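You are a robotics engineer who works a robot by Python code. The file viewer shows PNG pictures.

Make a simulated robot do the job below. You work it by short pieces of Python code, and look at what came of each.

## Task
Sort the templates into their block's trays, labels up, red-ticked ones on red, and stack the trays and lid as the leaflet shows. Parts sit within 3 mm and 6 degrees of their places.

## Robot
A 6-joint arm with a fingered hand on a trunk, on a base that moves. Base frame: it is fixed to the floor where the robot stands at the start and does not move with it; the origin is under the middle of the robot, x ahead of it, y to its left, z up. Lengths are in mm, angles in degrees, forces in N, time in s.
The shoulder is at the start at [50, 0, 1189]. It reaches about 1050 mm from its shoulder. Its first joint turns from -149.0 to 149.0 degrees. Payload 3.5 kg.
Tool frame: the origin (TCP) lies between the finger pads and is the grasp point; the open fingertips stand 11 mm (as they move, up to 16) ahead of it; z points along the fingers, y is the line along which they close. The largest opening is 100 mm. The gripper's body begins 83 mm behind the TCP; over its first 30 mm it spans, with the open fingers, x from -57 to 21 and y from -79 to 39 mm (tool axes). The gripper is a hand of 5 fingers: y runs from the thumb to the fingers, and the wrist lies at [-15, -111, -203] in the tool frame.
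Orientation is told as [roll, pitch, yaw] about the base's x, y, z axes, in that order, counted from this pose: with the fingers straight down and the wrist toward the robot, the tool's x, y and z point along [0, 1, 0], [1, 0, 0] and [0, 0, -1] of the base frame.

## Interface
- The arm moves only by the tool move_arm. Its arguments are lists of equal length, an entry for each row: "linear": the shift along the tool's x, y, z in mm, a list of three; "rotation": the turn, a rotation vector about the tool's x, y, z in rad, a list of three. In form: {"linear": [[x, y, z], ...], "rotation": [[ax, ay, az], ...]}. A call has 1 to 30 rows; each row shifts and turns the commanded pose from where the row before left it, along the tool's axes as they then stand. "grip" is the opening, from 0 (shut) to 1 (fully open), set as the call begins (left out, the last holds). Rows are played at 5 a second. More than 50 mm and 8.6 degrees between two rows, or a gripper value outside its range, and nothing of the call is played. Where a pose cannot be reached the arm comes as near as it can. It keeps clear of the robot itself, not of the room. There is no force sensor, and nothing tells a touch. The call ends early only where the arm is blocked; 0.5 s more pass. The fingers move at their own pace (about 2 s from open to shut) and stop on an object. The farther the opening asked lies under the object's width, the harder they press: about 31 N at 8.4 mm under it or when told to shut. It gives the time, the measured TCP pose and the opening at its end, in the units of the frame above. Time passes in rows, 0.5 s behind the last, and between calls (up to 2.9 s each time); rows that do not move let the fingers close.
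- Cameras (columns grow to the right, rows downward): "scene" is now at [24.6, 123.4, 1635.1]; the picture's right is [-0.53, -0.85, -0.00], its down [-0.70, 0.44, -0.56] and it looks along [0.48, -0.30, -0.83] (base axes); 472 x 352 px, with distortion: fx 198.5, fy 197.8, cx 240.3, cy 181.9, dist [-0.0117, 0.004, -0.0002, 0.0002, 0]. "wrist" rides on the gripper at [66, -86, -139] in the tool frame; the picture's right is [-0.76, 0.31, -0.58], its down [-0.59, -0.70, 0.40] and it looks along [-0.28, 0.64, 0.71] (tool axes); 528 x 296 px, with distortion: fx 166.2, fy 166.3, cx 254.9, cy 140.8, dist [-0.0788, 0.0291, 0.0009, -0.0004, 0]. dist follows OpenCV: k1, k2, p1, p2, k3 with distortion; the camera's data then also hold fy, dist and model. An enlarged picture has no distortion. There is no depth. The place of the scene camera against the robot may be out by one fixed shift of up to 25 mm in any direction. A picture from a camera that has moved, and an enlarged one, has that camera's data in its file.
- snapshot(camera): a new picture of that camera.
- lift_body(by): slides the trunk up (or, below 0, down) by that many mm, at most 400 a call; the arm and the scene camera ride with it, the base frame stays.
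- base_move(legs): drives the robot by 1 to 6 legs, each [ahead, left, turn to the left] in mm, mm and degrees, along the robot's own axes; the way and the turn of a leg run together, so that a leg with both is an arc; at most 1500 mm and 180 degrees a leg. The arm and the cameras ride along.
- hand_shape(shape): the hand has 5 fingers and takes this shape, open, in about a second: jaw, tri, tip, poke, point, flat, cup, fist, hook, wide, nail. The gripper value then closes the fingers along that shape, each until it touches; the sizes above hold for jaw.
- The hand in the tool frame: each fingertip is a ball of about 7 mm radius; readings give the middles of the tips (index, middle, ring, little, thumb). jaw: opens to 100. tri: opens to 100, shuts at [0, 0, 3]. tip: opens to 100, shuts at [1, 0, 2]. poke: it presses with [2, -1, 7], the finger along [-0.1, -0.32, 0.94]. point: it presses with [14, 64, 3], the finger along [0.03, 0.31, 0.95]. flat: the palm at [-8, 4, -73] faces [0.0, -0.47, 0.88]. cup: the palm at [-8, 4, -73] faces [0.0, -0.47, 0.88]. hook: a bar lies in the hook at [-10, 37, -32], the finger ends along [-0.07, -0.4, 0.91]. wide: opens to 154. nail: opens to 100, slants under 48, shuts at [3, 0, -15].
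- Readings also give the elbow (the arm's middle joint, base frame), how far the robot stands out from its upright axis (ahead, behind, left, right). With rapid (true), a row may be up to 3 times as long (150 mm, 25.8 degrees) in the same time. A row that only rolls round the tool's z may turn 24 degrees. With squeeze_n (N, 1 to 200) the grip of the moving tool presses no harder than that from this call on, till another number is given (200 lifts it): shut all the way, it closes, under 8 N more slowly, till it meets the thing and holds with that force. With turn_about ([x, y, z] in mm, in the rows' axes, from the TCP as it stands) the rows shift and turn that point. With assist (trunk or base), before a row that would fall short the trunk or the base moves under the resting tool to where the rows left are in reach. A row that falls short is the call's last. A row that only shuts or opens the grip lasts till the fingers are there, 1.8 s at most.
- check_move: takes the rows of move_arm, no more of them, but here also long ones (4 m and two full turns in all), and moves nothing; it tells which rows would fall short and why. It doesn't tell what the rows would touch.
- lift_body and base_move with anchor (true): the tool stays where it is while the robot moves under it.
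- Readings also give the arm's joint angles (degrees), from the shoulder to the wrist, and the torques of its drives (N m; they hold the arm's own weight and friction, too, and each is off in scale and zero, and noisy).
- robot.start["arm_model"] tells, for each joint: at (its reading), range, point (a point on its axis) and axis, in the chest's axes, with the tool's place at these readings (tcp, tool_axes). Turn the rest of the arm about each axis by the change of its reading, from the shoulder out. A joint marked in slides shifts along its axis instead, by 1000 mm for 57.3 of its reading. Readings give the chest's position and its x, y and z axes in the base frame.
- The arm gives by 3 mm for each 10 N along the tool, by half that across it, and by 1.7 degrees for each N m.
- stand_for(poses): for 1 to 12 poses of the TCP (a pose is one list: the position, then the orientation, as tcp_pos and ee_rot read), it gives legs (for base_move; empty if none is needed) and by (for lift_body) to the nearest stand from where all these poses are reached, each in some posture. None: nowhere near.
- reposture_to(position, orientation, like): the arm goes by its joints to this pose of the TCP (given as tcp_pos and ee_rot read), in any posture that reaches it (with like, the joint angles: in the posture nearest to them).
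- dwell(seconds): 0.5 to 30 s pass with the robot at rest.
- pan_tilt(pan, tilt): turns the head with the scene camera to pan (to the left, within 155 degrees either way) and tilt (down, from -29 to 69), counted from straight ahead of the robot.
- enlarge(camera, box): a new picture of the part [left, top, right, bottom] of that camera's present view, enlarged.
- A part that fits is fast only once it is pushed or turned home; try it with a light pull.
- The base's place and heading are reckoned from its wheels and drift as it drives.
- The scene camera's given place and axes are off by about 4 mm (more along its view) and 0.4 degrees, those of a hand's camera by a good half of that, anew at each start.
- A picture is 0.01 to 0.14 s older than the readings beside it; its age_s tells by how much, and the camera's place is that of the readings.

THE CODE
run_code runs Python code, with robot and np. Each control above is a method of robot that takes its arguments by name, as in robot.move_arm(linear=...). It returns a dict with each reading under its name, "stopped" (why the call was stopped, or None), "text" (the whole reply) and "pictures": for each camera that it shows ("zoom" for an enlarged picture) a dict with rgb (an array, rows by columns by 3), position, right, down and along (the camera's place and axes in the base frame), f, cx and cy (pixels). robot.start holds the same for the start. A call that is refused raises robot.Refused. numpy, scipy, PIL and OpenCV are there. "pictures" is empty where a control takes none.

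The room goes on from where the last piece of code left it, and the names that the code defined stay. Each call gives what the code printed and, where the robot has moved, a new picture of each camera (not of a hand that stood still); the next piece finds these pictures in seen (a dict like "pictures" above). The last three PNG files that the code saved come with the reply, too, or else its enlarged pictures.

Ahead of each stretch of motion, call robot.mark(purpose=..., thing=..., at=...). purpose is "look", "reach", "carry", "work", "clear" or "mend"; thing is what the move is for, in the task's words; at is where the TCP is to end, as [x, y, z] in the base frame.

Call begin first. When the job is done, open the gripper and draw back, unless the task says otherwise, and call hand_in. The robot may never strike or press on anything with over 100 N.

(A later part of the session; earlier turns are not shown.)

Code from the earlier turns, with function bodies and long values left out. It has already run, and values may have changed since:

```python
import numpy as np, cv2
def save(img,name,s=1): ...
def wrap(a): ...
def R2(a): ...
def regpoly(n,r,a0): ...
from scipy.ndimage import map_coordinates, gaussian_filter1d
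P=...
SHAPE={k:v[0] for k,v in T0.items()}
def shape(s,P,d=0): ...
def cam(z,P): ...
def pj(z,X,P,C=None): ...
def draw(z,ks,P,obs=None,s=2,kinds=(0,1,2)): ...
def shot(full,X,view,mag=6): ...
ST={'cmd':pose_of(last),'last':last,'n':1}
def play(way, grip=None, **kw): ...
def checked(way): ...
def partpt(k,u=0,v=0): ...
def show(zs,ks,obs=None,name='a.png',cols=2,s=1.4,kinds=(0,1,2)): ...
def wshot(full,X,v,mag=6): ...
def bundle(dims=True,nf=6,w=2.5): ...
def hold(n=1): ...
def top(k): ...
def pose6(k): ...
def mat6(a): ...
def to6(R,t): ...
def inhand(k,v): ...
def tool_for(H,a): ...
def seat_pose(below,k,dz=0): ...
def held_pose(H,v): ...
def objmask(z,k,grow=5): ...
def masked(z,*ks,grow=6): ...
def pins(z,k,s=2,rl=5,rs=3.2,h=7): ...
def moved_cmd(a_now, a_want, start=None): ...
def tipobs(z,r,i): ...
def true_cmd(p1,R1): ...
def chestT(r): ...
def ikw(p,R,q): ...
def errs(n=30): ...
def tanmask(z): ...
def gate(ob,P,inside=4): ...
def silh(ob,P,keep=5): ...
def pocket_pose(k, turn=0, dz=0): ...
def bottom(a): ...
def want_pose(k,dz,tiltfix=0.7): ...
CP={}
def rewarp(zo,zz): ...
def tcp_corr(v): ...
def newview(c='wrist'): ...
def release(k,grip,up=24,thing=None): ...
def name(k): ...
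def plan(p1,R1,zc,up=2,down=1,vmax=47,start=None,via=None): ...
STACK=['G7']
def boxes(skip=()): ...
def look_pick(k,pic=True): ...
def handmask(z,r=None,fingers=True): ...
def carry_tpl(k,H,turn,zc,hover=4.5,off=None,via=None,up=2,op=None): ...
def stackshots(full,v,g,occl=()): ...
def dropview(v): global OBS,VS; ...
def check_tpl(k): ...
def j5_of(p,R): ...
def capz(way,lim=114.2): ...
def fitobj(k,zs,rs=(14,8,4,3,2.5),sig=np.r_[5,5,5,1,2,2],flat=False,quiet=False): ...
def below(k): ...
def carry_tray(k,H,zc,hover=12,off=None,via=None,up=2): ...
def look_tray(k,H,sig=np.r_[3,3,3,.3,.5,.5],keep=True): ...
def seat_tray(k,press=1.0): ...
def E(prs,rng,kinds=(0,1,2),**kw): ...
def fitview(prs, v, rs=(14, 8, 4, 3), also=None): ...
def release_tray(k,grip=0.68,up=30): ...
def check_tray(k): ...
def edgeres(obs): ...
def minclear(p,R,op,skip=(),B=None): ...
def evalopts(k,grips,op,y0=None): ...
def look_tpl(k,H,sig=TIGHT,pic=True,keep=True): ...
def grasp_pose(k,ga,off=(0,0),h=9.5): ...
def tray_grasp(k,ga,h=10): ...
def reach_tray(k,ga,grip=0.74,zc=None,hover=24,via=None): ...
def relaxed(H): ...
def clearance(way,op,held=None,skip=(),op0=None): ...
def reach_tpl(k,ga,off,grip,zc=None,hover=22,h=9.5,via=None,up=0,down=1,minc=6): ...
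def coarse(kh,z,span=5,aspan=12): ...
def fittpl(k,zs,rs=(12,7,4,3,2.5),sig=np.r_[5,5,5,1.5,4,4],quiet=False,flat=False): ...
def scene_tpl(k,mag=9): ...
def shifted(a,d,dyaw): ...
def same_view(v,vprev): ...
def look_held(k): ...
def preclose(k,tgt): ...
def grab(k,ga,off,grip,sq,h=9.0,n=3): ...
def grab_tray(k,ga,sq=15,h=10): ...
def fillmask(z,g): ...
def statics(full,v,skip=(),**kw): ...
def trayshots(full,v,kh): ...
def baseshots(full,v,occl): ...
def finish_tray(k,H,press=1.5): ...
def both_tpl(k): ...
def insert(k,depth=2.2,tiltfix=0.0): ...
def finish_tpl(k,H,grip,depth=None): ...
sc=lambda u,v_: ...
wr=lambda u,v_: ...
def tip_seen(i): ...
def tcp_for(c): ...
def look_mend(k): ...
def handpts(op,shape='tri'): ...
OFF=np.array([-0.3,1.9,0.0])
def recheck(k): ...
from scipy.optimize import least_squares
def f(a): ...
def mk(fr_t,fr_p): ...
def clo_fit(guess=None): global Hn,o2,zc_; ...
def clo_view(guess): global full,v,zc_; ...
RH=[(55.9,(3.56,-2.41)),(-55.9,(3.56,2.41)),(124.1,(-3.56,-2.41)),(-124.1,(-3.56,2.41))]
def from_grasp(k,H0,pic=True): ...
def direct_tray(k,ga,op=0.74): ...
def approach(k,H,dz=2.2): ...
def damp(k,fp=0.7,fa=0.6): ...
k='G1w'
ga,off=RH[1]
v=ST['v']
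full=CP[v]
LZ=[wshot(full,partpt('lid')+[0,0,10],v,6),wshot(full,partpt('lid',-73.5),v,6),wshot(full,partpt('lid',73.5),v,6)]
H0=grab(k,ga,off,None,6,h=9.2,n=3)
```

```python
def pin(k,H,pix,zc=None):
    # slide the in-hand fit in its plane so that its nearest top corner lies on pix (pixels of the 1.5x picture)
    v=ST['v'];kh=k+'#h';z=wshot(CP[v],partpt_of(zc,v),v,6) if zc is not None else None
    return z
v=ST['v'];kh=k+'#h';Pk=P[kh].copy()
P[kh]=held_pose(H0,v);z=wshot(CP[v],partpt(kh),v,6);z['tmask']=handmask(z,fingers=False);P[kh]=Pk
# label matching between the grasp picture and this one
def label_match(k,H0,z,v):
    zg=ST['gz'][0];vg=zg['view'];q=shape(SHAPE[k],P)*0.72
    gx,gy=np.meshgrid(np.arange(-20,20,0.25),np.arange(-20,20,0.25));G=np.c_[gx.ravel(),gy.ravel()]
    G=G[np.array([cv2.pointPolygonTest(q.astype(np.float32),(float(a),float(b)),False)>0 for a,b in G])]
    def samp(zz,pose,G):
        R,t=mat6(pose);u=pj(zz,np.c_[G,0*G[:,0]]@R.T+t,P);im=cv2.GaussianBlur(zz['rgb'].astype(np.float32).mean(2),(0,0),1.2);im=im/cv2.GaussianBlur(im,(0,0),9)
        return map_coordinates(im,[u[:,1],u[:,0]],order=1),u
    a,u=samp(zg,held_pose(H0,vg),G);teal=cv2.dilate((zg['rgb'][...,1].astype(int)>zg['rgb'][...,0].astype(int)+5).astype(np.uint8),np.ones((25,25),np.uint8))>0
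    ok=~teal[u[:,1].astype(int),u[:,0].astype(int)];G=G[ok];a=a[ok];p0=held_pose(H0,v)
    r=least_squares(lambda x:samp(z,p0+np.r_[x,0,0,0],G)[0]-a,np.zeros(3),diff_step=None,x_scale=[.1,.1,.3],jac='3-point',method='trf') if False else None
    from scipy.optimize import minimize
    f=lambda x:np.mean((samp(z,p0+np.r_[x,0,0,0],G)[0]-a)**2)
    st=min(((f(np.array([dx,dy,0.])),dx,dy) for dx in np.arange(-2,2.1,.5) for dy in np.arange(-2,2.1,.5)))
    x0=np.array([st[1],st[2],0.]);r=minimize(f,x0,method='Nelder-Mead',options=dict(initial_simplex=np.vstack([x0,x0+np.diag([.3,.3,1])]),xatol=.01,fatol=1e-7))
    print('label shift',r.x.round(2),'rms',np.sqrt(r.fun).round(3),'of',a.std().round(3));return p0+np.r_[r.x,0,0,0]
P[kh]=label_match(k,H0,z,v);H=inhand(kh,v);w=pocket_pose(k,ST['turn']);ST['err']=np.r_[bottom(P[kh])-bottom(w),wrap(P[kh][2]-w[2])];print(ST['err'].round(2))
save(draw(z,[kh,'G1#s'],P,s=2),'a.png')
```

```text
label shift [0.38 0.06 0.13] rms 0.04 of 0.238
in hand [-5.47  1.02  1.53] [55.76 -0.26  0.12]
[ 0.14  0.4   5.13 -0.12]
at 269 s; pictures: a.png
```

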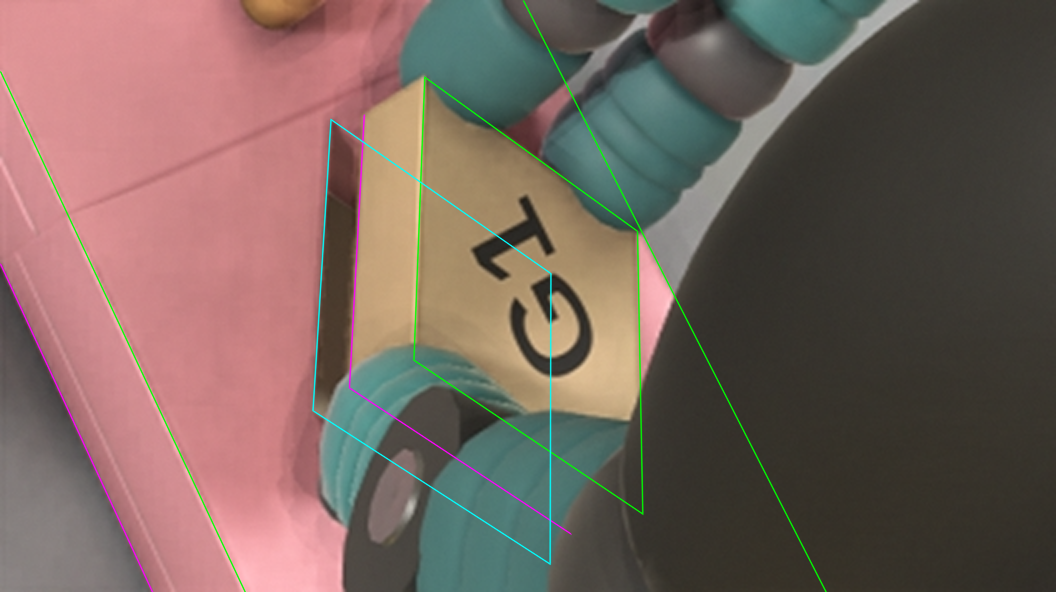

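```python
damp(k,0.7,0.6);insert(k,2.1)
def look_label(k,H0,H):
    global z
    look_tpl(k,H,keep=False,pic=False);v=ST['v'];kh=k+'#h';P[kh]=held_pose(H0,v);z=wshot(CP[v],partpt(kh),v,6)
    P[kh]=label_match(k,H0,z,v);H2=inhand(kh,v);w=pocket_pose(k,ST['turn']);ST['err']=np.r_[bottom(P[kh])-bottom(w),wrap(P[kh][2]-w[2])];print('err',ST['err'].round(2),'tcp over tray',(tcp_corr(v)[0][2]-P[k[:2]+'#s'][3]).round(2))
    save(np.hstack([cv2.resize(z['rgb'],None,fx=1.6,fy=1.6,interpolation=cv2.INTER_CUBIC),draw(z,[kh,k[:2]+'#s'],P,s=1.6)]),'a.png');return H2
H2=look_label(k,H0,H);e=ST['err']
if e[2]<-0.7 and np.abs(e[:2]).max()<0.9 and abs(e[3])<2.5 and np.abs(H2[1]-H[1]).max()<0.7:
    release(k,0.35);check_tpl(k)
else: print('NOT released')
```

```text
t 269.9 tcp [471.2, 66.5, 857.0] [0.4, -0.1, 17.6] open 22.2 tips [[7.5, 18.3, 4.5], [-8.5, 18.3, 2.7], [0.5, -16.4, 1.9]] q [-37.3, 79.0, 0.0, 11.2, -16.3, -44.7, 28.0] 
vw142 [-1.19 -0.38 -0.73 -0.    0.05 -0.04] [  0.14   0.99 292.  ] [0.11 0.03 0.04]
G1w#h free [470.92  60.65  72.88 855.14   0.01   0.08] [ 0.22  0.83 98.  ]
in hand [-6.07 -0.22  1.53] [55.23 -0.27  0.12]
free fit diff [ 0.52  0.03 -0.86 -0.51 -1.25  1.22]
bottom err [-0.7  -0.81 -1.31 -0.18] tilt [0.  0.1] tcp [469.29  66.49 856.7 ] tcp-cmd [-0.69  2.48  4.14]
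label shift [ 0.5   0.17 -0.05] rms 0.04 of 0.238
in hand [-5.4   1.17  1.53] [55.57 -0.26  0.12]
err [ 0.42  0.25 -1.3   0.16] tcp over tray 11.11
t 271.8 tcp [469.0, 66.1, 881.3] [0.4, 0.0, 17.6] open 36.7 tips [[8.7, 22.5, 4.8], [-9.0, 25.0, 3.2], [0.0, -24.1, 1.9]] q [-37.3, 81.0, 0.0, 11.0, -15.8, -46.6, 27.4] 
vw143 [-0.68  0.82 -0.4   0.04  0.03  0.02] [  0.15   0.98 327.  ] [ 0.06 -0.07 -0.04]
at 272 s; pictures: scene, wrist, a.png, c.png
```

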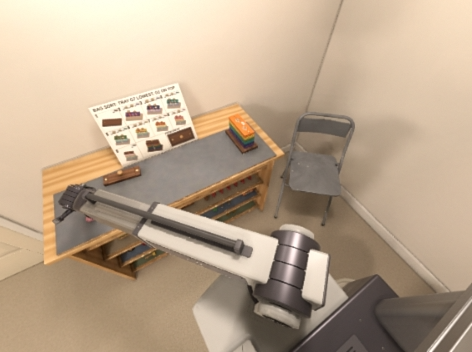

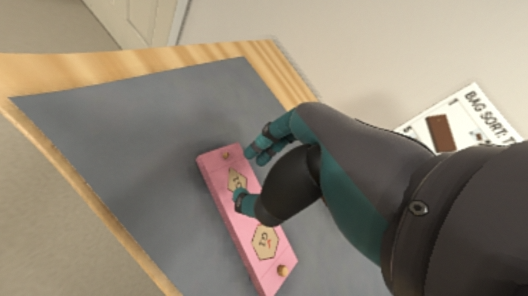

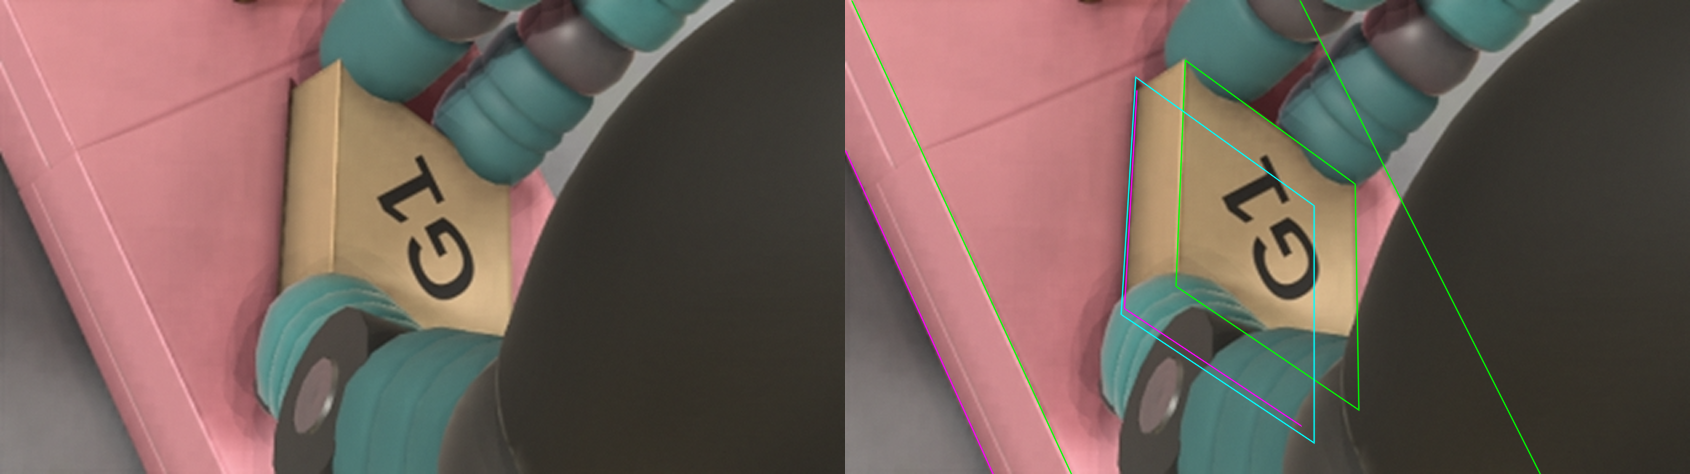

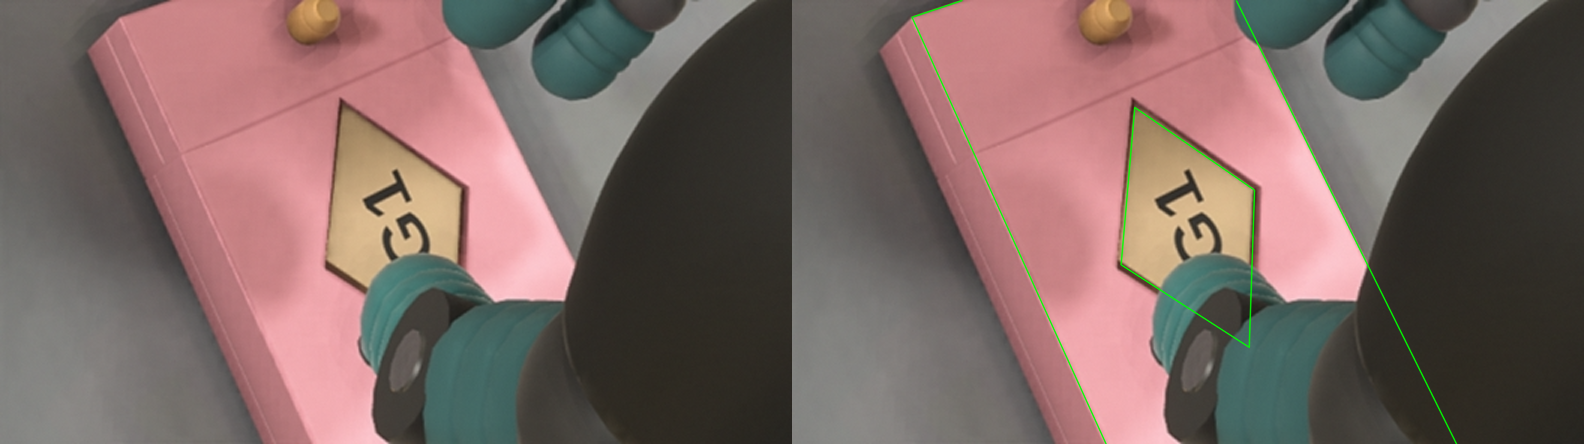

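```python
k='G1';H0=direct_tray(k,-90,0.74)
```

```text
rows 9 reach 665..678 j5 62.0 rel 57 | every row is in reach
clear 20G1 21G1 22G1 23G1 17G1 10G1 6G1 6G1 6G1
t 274.1 tcp [464.0, 25.1, 843.3] [0.0, 0.2, -17.0] open 71.7 tips [[8.6, 44.2, 2.9], [-8.2, 44.0, 3.7], [0.6, -44.6, 3.4]] q [-39.9, 78.0, 0.0, 11.6, -35.1, -61.0, 69.8] 
vw144 [-0.87  0.63  0.08  0.05  0.02 -0.02] [  0.12   0.98 329.  ] 
grasp err [ 0.06 -0.06 -0.42]
t 275.4 tcp [463.9, 25.1, 843.5] [0.0, 0.2, -17.0] open 54.9 tips [[8.6, 32.6, 4.5], [-7.9, 33.3, 3.3], [0.2, -38.2, 2.3]] q [-39.9, 78.0, 0.0, 11.6, -35.1, -61.0, 69.8] 
vw145 [-0.53  0.48 -0.35  0.01 -0.01  0.  ] [  0.26   0.97 203.  ] 
vs before [ 0.3  -0.2  -0.16]
G1#h [460.44  26.01  73.12 845.59   0.     0.  ] [  0.3    0.87 227.  ]
in hand [-0.07 -2.5  -2.72] [90.08  0.06 -0.13]
G1#f [460.65  26.02  73.08 845.24  -0.17  -0.14] [  0.09   0.99 226.  ]
in hand [-0.   -2.31 -2.38] [90.04 -0.07 -0.32]
moved [-0.44  0.01  0.1   0.    0.    0.  ] tcp [462.85  25.35 842.86]
at 275 s; pictures: scene, wrist, a.png
```

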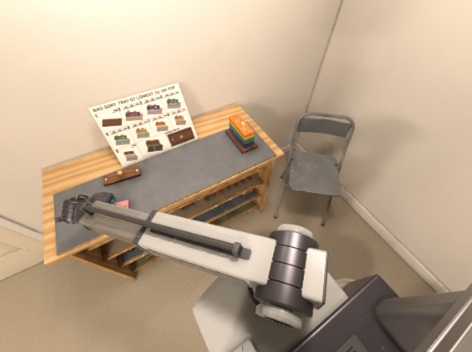

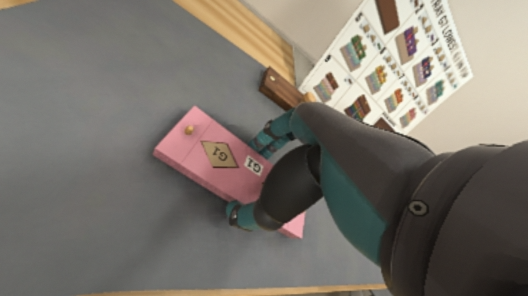

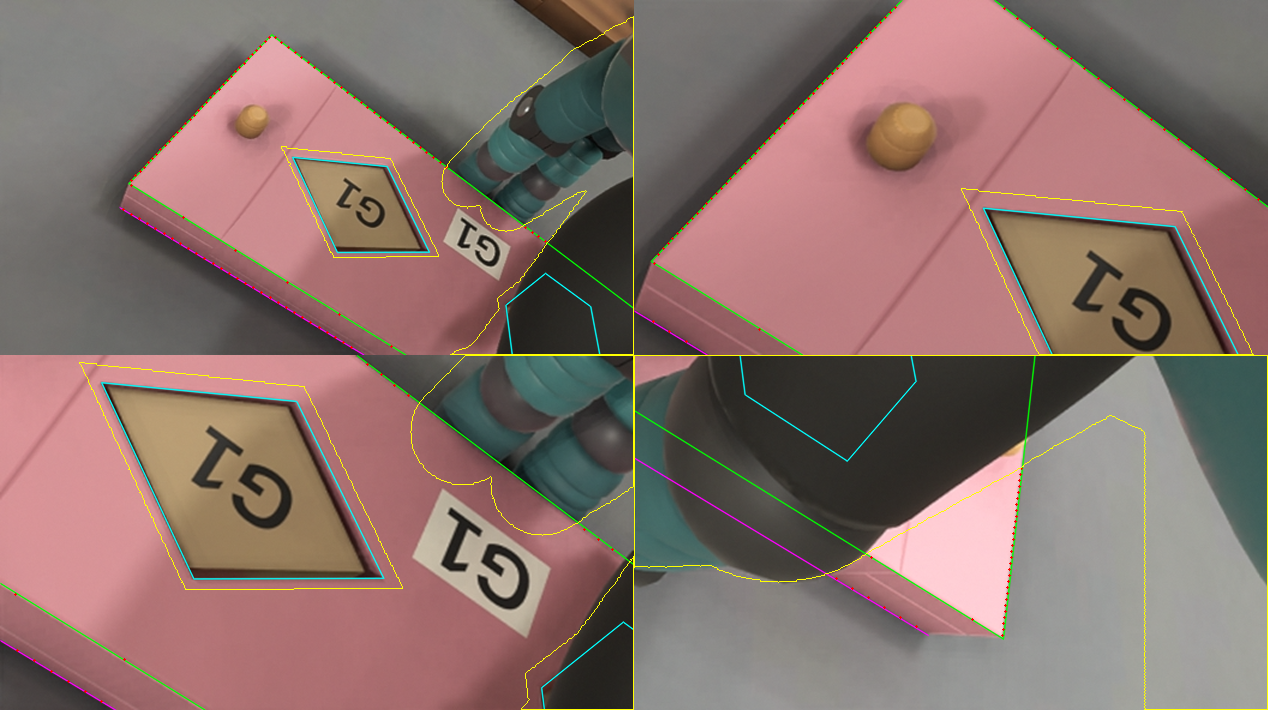

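```python
H0=relaxed(H0)
carry_tray(k,H0,989,off=[-0.3,1.6,-1.0],up=1);H=look_tray(k,H0);e1=ST['err'].copy();e=recheck(k)
```

```text
rows 26 reach 590..713 j5 80.2 rel 74 | every row is in reach
clear . . . . . . . . . . . . . . . . . . . . . . 24G2#spin 19G2#spin 11G2#spin 8G2#spin
yaw -17 -> -92
t 281.7 tcp [534.4, -709.6, 969.2] [-0.4, 0.5, -91.6] open 50.8 tips [[8.8, 32.8, 4.4], [-7.7, 32.1, 3.8], [-1.1, -35.4, 3.1]] q [17.5, 88.9, 0.0, 13.5, -35.6, -80.1, 77.7] 
vw146 [-0.71  0.17 -1.23  0.03  0.01 -0.03] [ 0.18  0.88 76.  ] 
G1#h [ 534.38 -710.16   -0.51  971.93    0.01    0.51] [  0.08   0.97 222.  ]
in hand [-0.03 -1.25 -2.1 ] [91.12 -0.11 -0.49]
bottom err [-1.26 -1.25 12.13  1.19] tilt [0.  0.5] tcp [ 534.35 -711.39  969.82] tcp-cmd [-1.46  0.81 -0.75]
vw147 [-0.51  0.73 -1.32  0.07  0.03 -0.07] [  0.22   0.9  179.  ] 
G1#h [ 534.45 -709.43   -0.6   971.72   -0.      0.58] [  0.12   0.97 222.  ]
bottom err [-1.22 -0.54 11.91  1.1 ] tcp [ 534.44 -710.67  969.69]
at 282 s; pictures: scene, wrist, a.png, b.png
```

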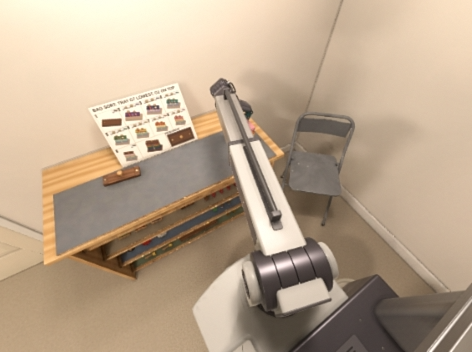

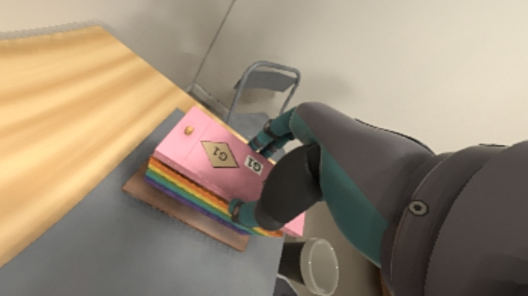

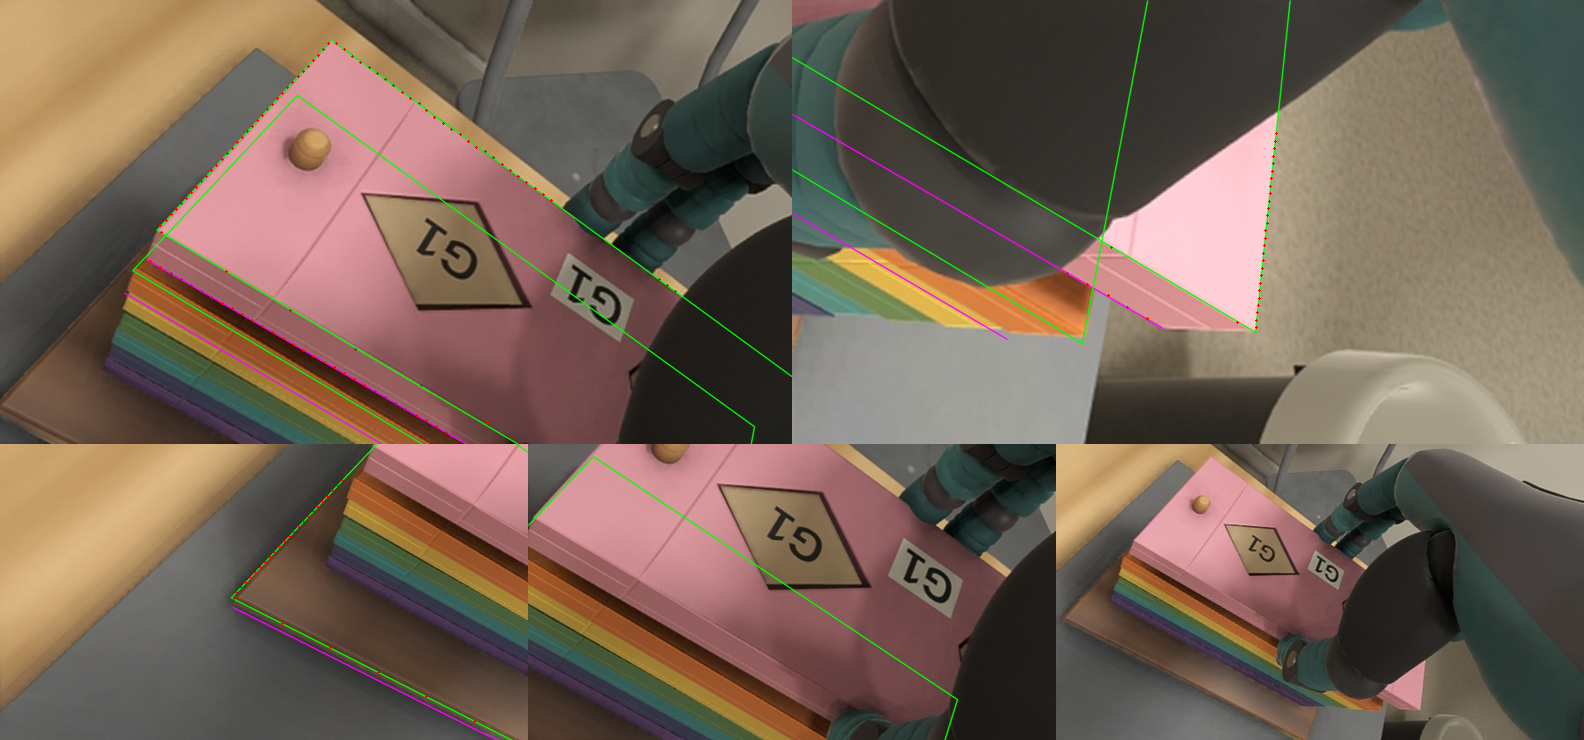

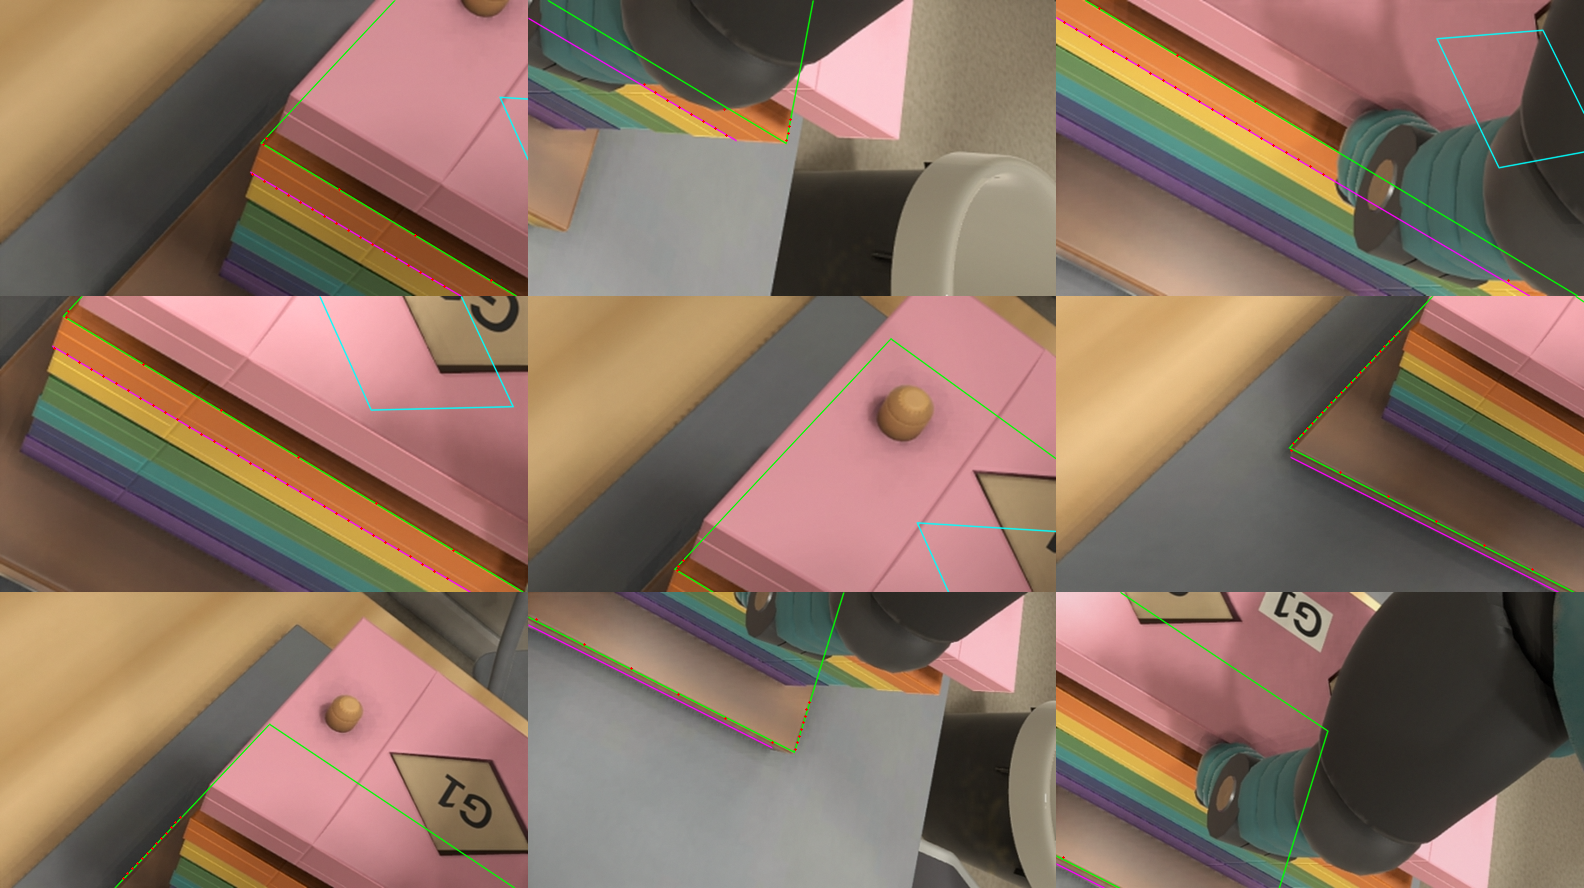

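```python
ST['err']=e;H=inhand(k+'#h',ST['v']);H=finish_tray(k,H)
```

```text
in hand [-0.05 -1.26 -2.02] [91.09 -0.16 -0.55]
t 283.1 tcp [535.7, -709.6, 958.0] [0.1, 0.3, -92.7] open 50.4 tips [[8.8, 32.8, 4.4], [-7.7, 32.1, 3.8], [0.1, -34.4, 4.0]] q [17.3, 87.8, 0.0, 13.5, -36.1, -79.5, 79.5] 
vw148 [-0.18  0.8  -0.45  0.05 -0.   -0.03] [ 0.08  0.92 75.  ] 
G1#h [ 535.73 -710.     -2.43  959.28   -0.17    0.51] [  0.15   0.97 220.  ]
in hand [ 0.51 -0.91 -2.2 ] [90.35 -0.5  -0.45]
bottom err [ 0.09 -1.14 -0.52 -0.73] tilt [-0.2  0.5] tcp [ 535.18 -710.88  957.08] tcp-cmd [-1.41  1.13 -0.08]
t 285.3 tcp [535.3, -711.8, 987.0] [0.1, 0.3, -92.7] open 70.2 tips [[9.5, 42.6, 4.7], [-8.2, 41.3, 4.9], [0.1, -41.9, 3.0]] q [17.4, 90.1, 0.0, 13.5, -35.8, -81.4, 78.2] 
vw149 [-0.71  0.26 -0.66  0.03  0.03  0.  ] [ 0.19  0.95 77.  ] 
G1#s [ 535.7  -710.38   -1.95  959.9     0.      0.  ] [  0.28   0.93 303.  ]
G1#f [ 535.72 -710.07   -2.23  960.46   -0.05    0.47] [  0.18   0.96 303.  ]
off base [ 0.76 -0.79 -0.41]
at 285 s; pictures: scene, wrist, a.png, c.png
```

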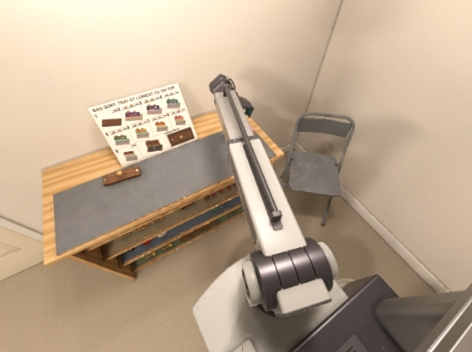

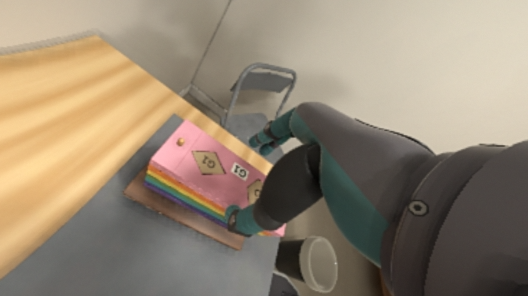

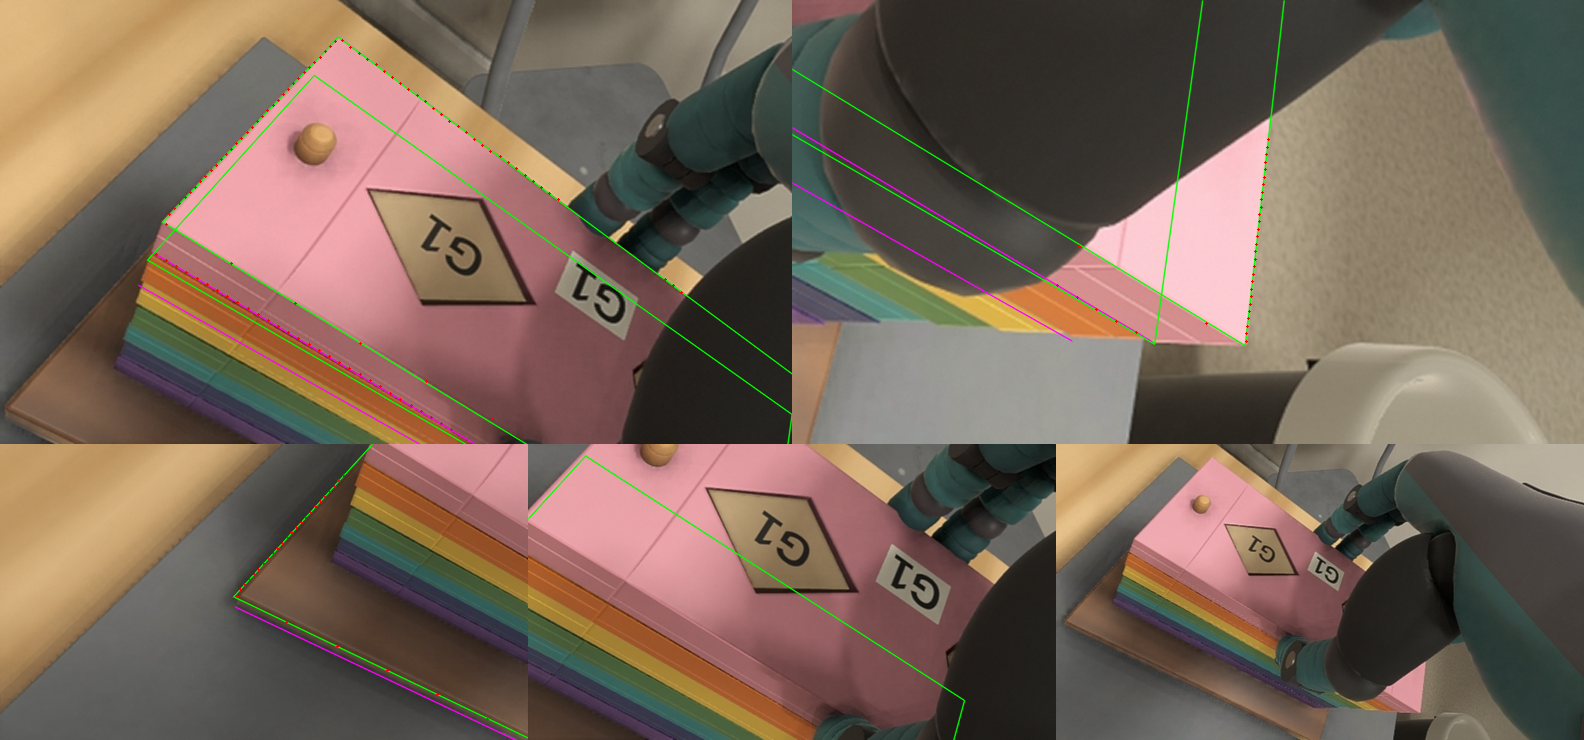

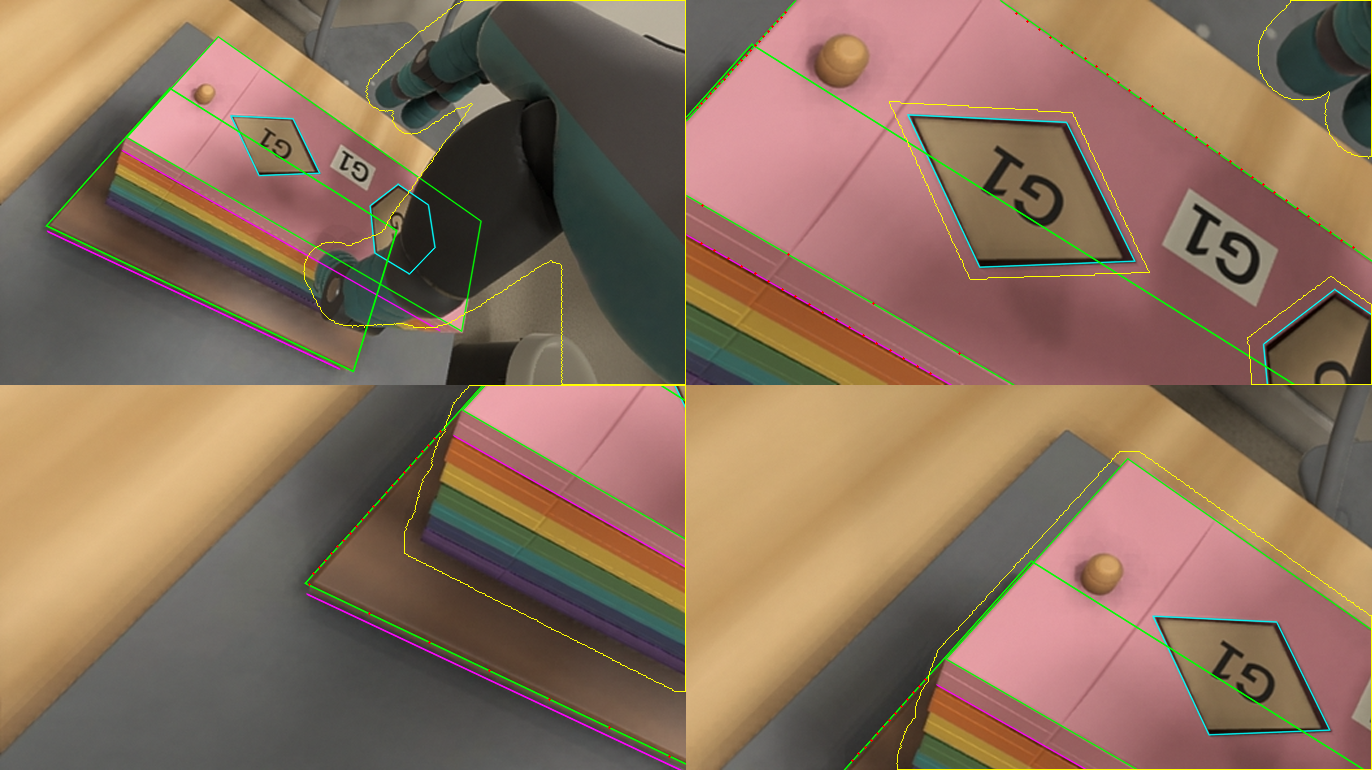

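```python
v=ST['v'];full=CP[v];g='G1#s'
zs=[wshot(full,partpt(g,u,29)-[0,0,16],v,6) for u in (80,30,-85)]
ims=[cv2.resize(z_['rgb'],None,fx=1.6,fy=1.6,interpolation=cv2.INTER_CUBIC) for z_ in zs]+[draw(zs[2],[g,'G2#s'],P,s=1.6,kinds=(0,1))]
h_=min(i.shape[0] for i in ims);w_=min(i.shape[1] for i in ims);ims=[i[:h_,:w_] for i in ims]
save(np.vstack([np.hstack(ims[:2]),np.hstack(ims[2:])]),'a.png')
save(np.vstack([np.hstack([cv2.resize(z_['rgb'],None,fx=1.6,fy=1.6,interpolation=cv2.INTER_CUBIC) for z_ in zz]) for zz in (LZ[:2],[LZ[2],LZ[2]])]),'b.png')
```

```text
at 285 s; pictures: a.png, b.png
```

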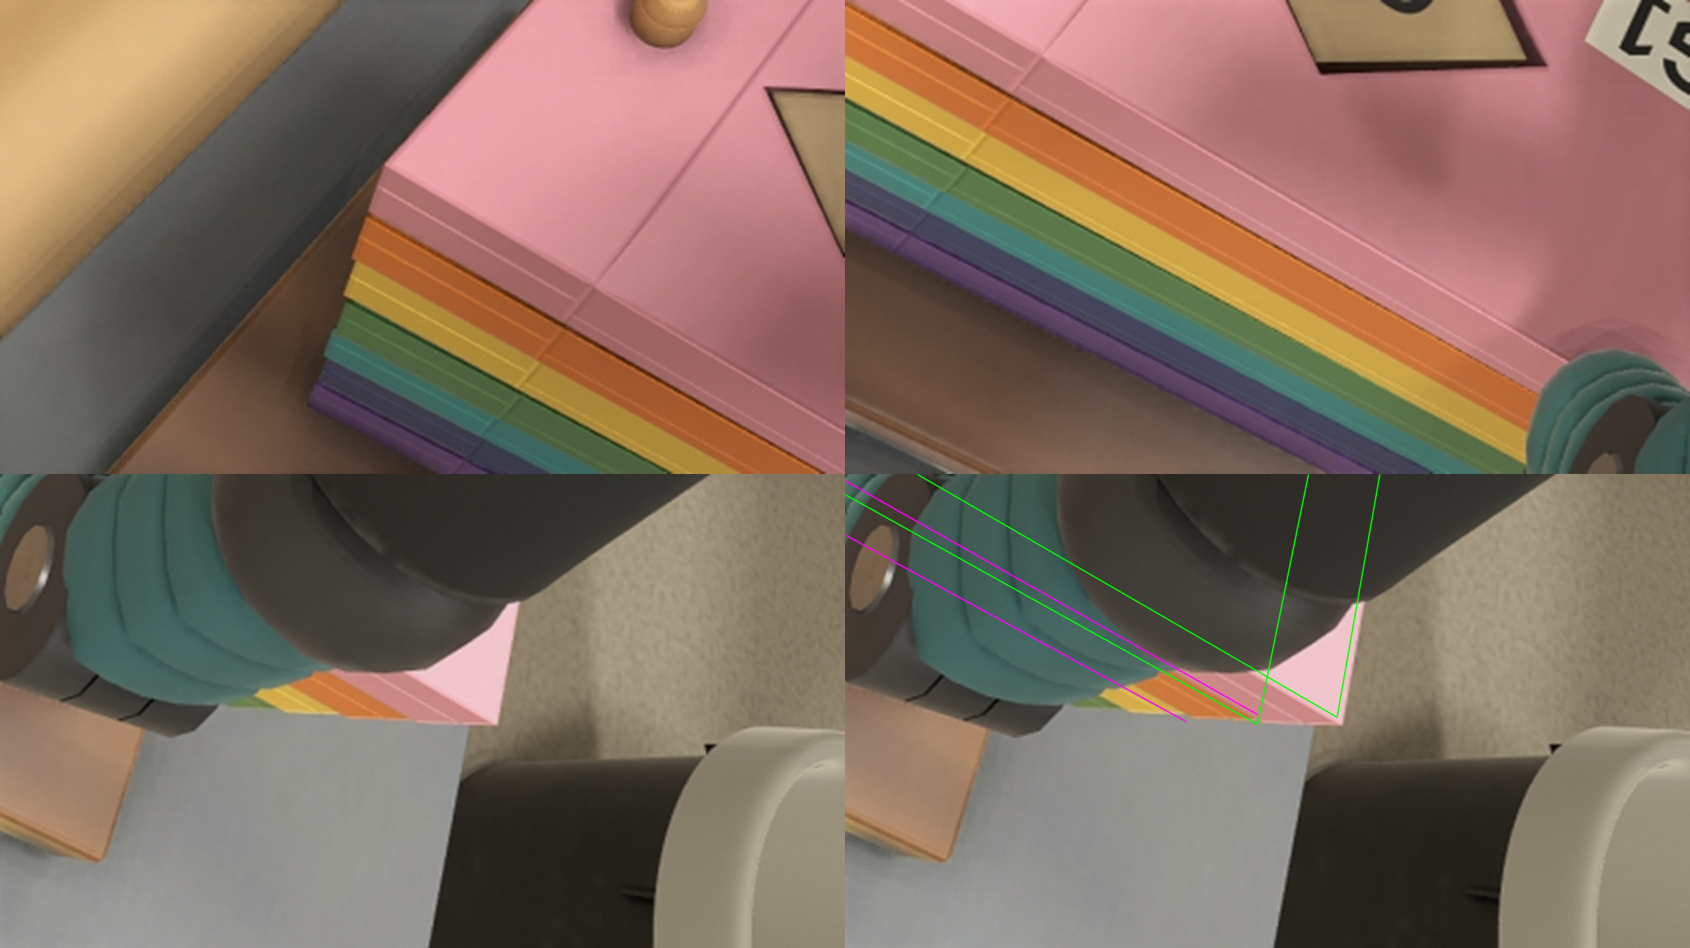

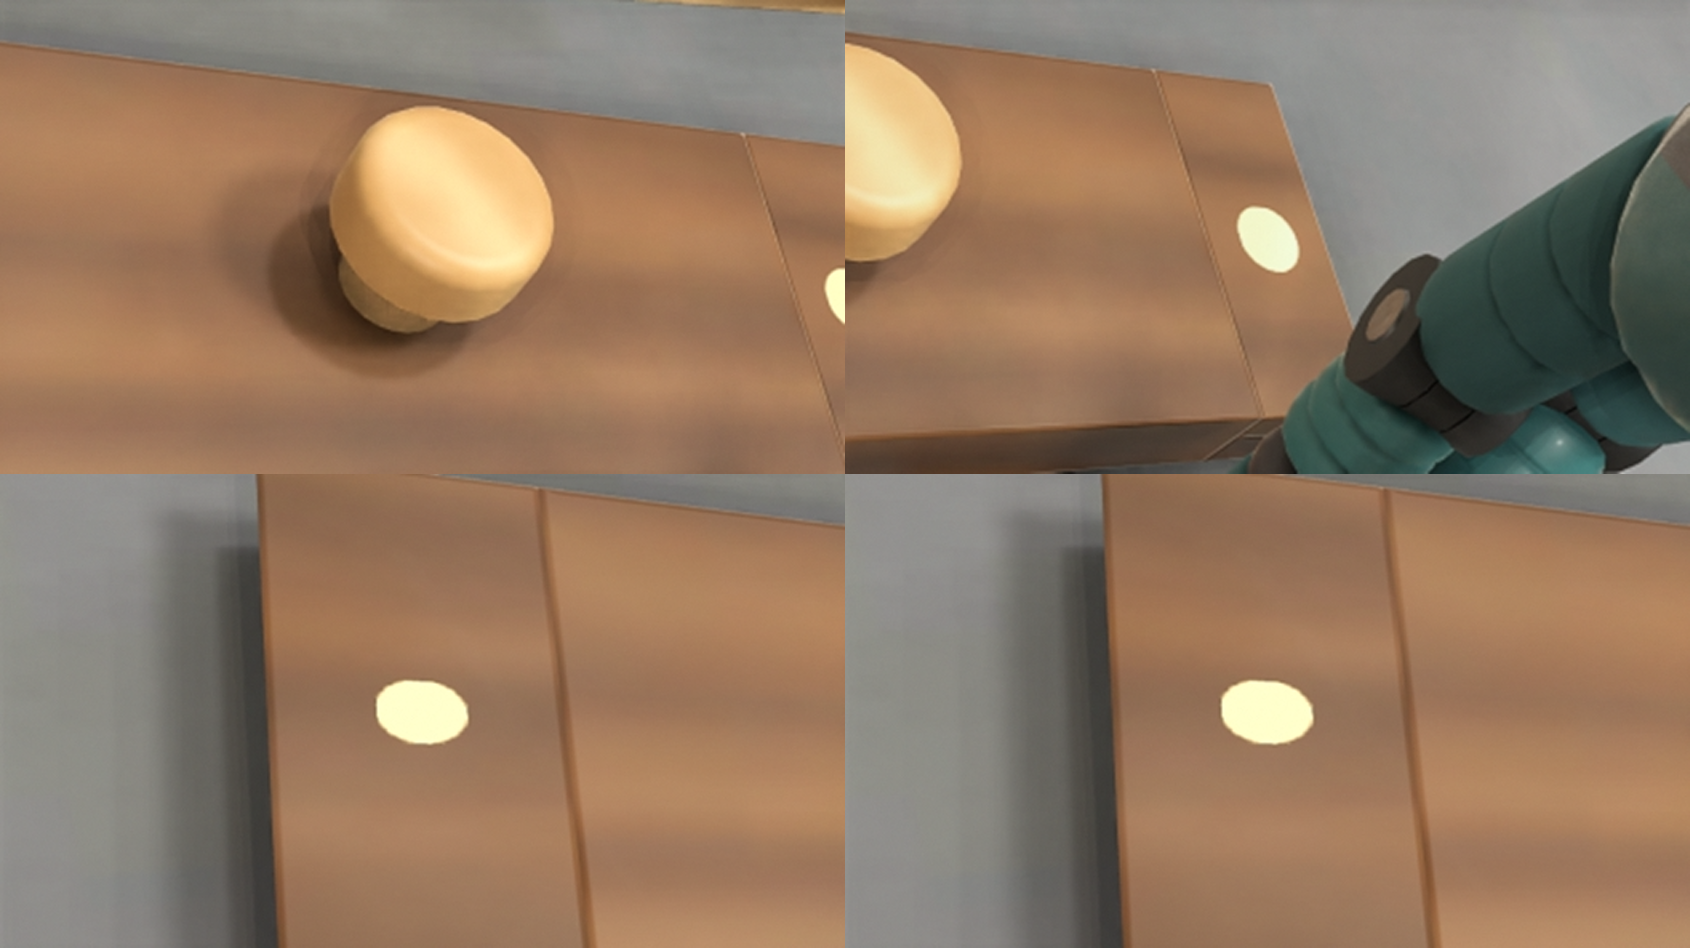

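```python
P['G1#s'][:4]=[535.6,-710.1,-2.15,959.8]
def back(z,uv,zz):
    c,Rc=cam(z,P)[:2];d=np.c_[(uv[:,0]-z['cx'])/z['f'],(uv[:,1]-z['cy'])/z['f'],np.ones(len(uv))]@Rc.T;return c+d*((zz-c[2])/d[:,2])[:,None]
for z_ in LZ[1:]:
    m=(z_['rgb'].min(2)>175)&(z_['rgb'][...,1]>235);n,lab=cv2.connectedComponents(m.astype(np.uint8));l=lab[148,264]
    cs=max(cv2.findContours((lab==l).astype(np.uint8),cv2.RETR_EXTERNAL,cv2.CHAIN_APPROX_NONE)[0],key=len)[:,0].astype(float)
    X=back(z_,cs,pose6('lid')[3]);c_=X.mean(0);print('dot u,v',(R2(-P['lid'][2])@(c_[:2]-P['lid'][:2])).round(1),'r',np.linalg.norm(X-c_,axis=1).mean().round(1))
im=cv2.resize(LZ[0]['rgb'],None,fx=2,fy=2,interpolation=cv2.INTER_CUBIC).copy();c_=partpt('lid')
for r_,h_,col in ((12,22,(0,255,0)),(12,12,(255,0,0)),(7,0,(0,0,255))):
    u=pj(LZ[0],np.c_[c_[:2]+regpoly(40,r_,0),np.full(40,c_[2]+h_)],P);cv2.polylines(im,[np.round((u+.5)*2-.5).astype(np.int32)],True,col,1)
save(im,'a.png')
k='lid';tgt,Rg=tray_grasp(k,-90);tgt=tgt+Rg@[-3,0,0];print(tgt,minclear(tgt,Rg,72,B=[b for b in boxes() if b[0]!='lid']))
for down,hover in ((1,30),(2,30),(2,36)):
    way=capz(plan(tgt+[0,0,hover]-OFF,Rg,zc=ST['cmd'][0][2]+3,up=0,down=down));print(len(way));cl=clearance(way,74)
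```

```text
dot u,v [-74.3  -0.3] r 5.2
dot u,v [73.6 -0.2] r 3.4
[625.16240936 -75.25499716 843.28640115] (6.3, 'knob')
19
clear 19G1#s 19G1#s 19G1#s . . . . . . . . . . . . . . 23knob 21lid
20
clear 19G1#s 19G1#s 19G1#s . . . . . . . . . . . . . . . 23knob 21lid
20
clear 19G1#s 19G1#s 19G1#s . . . . . . . . . . . . . . . 24knob 23knob
at 285 s; pictures: a.png
```

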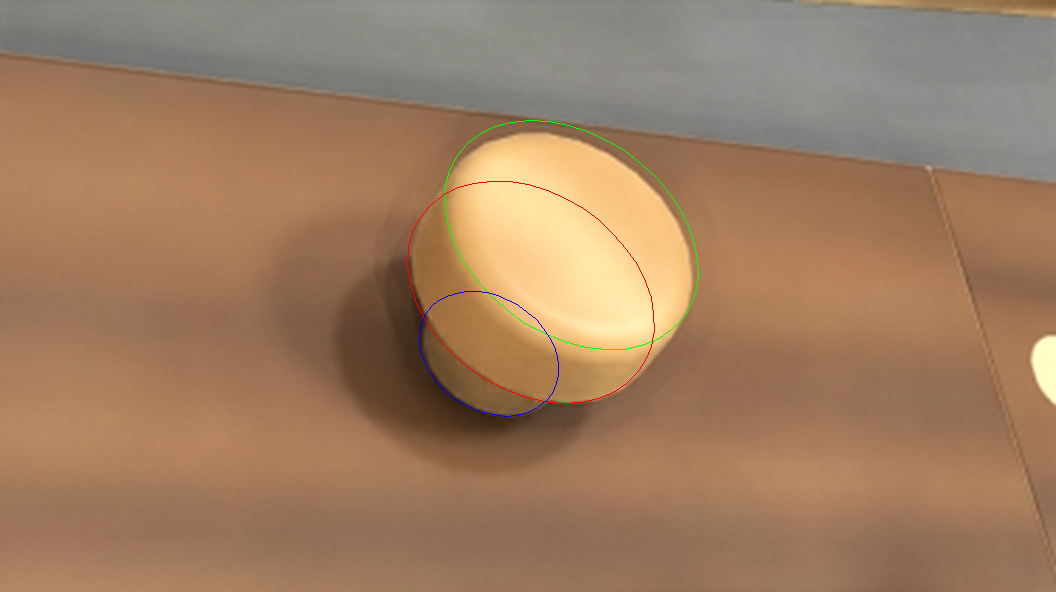

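```python
tgt,Rg=tray_grasp(k,-90);tgt=tgt+Rg@[-1.5,0,0]
way=checked(capz(plan(tgt+[0,0,26]-np.array([-0.7,2.0,2.0]),Rg,zc=ST['cmd'][0][2]+3,up=0,down=2)));cl=clearance(way,73);assert min(c[0] for c in cl)>8
robot.mark(purpose='reach',thing='lid',at=tgt.round(1).tolist())
play(way,grip=0.73);look_pick(k)
```

```text
rows 20 reach 657..748 j5 80.8 rel 75 | every row is in reach
clear 19G1#s 19G1#s 19G1#s . . . . . . . . . . . . . . 24knob 20lid 15lid
t 290.0 tcp [627.8, -73.2, 869.0] [0.1, 0.1, -8.9] open 73.0 tips [[9.3, 42.0, 2.4], [-7.2, 43.4, 4.4], [0.4, -43.6, 2.7]] q [-25.0, 81.1, 0.0, 15.6, -25.0, -51.9, 44.4] 
vw150 [-0.19  0.91  0.06  0.02  0.01 -0.01] [  0.26   0.96 319.  ] 
lid [623.68 -72.01  81.1 ] [  0.28   0.95 365.  ]
lid [623.68 -72.01  81.1 ] moved [ 0.02 -0.03  0.03] tcp-cmd [-0.54  3.28  1.97]
at 290 s; pictures: scene, wrist, a.png
```

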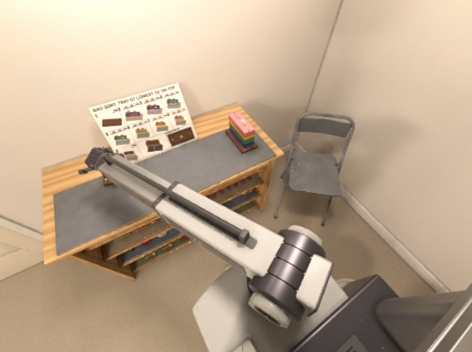

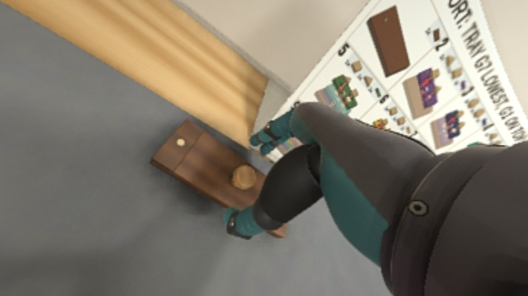

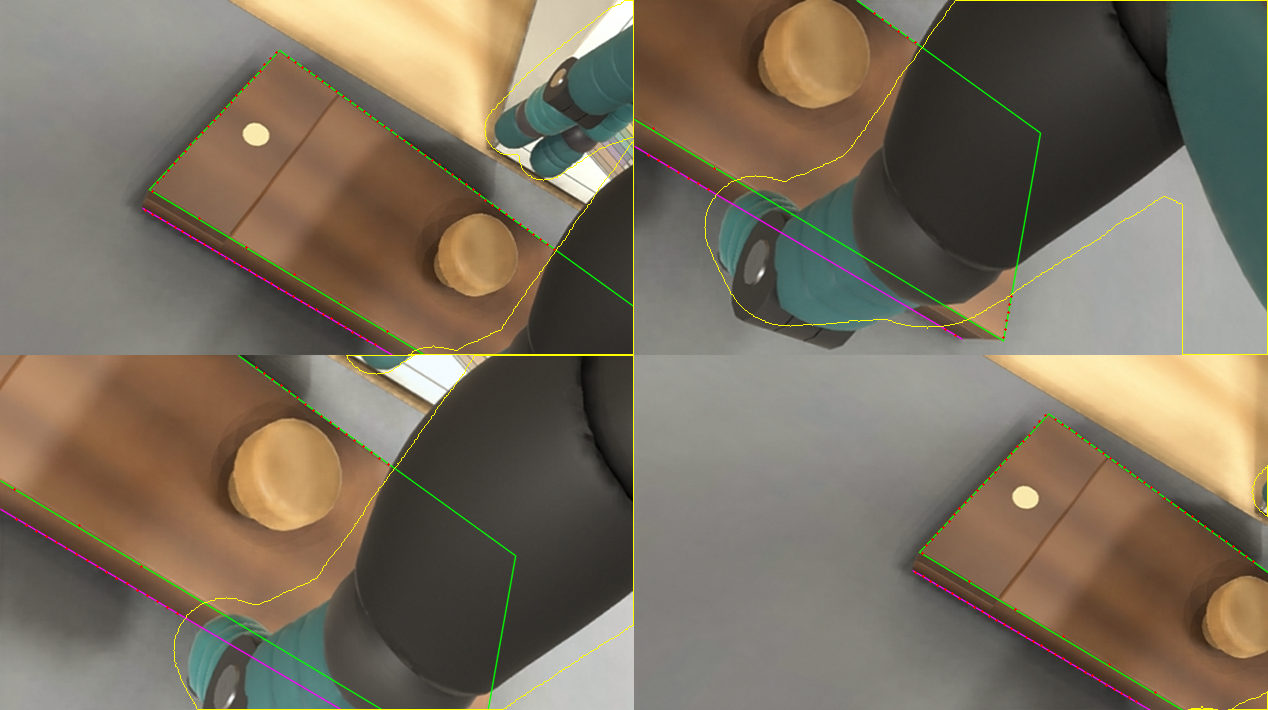

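```python
fs_,vs_=newview('scene');zs_=shot(fs_,partpt('base')+[0,0,62],vs_,7)
st=[(masked(zs_,*[g+'#s' for g in STACK],grow=3),'base')]
a=cv2.resize(zs_['rgb'],None,fx=2.2,fy=2.2,interpolation=cv2.INTER_CUBIC)
save(np.hstack([a[:,150:-100],draw(zs_,['G1#s','base'],P,s=2.2,kinds=(0,1))[:,150:-100]]),'a.png')
```

```text
at 290 s; pictures: a.png
```

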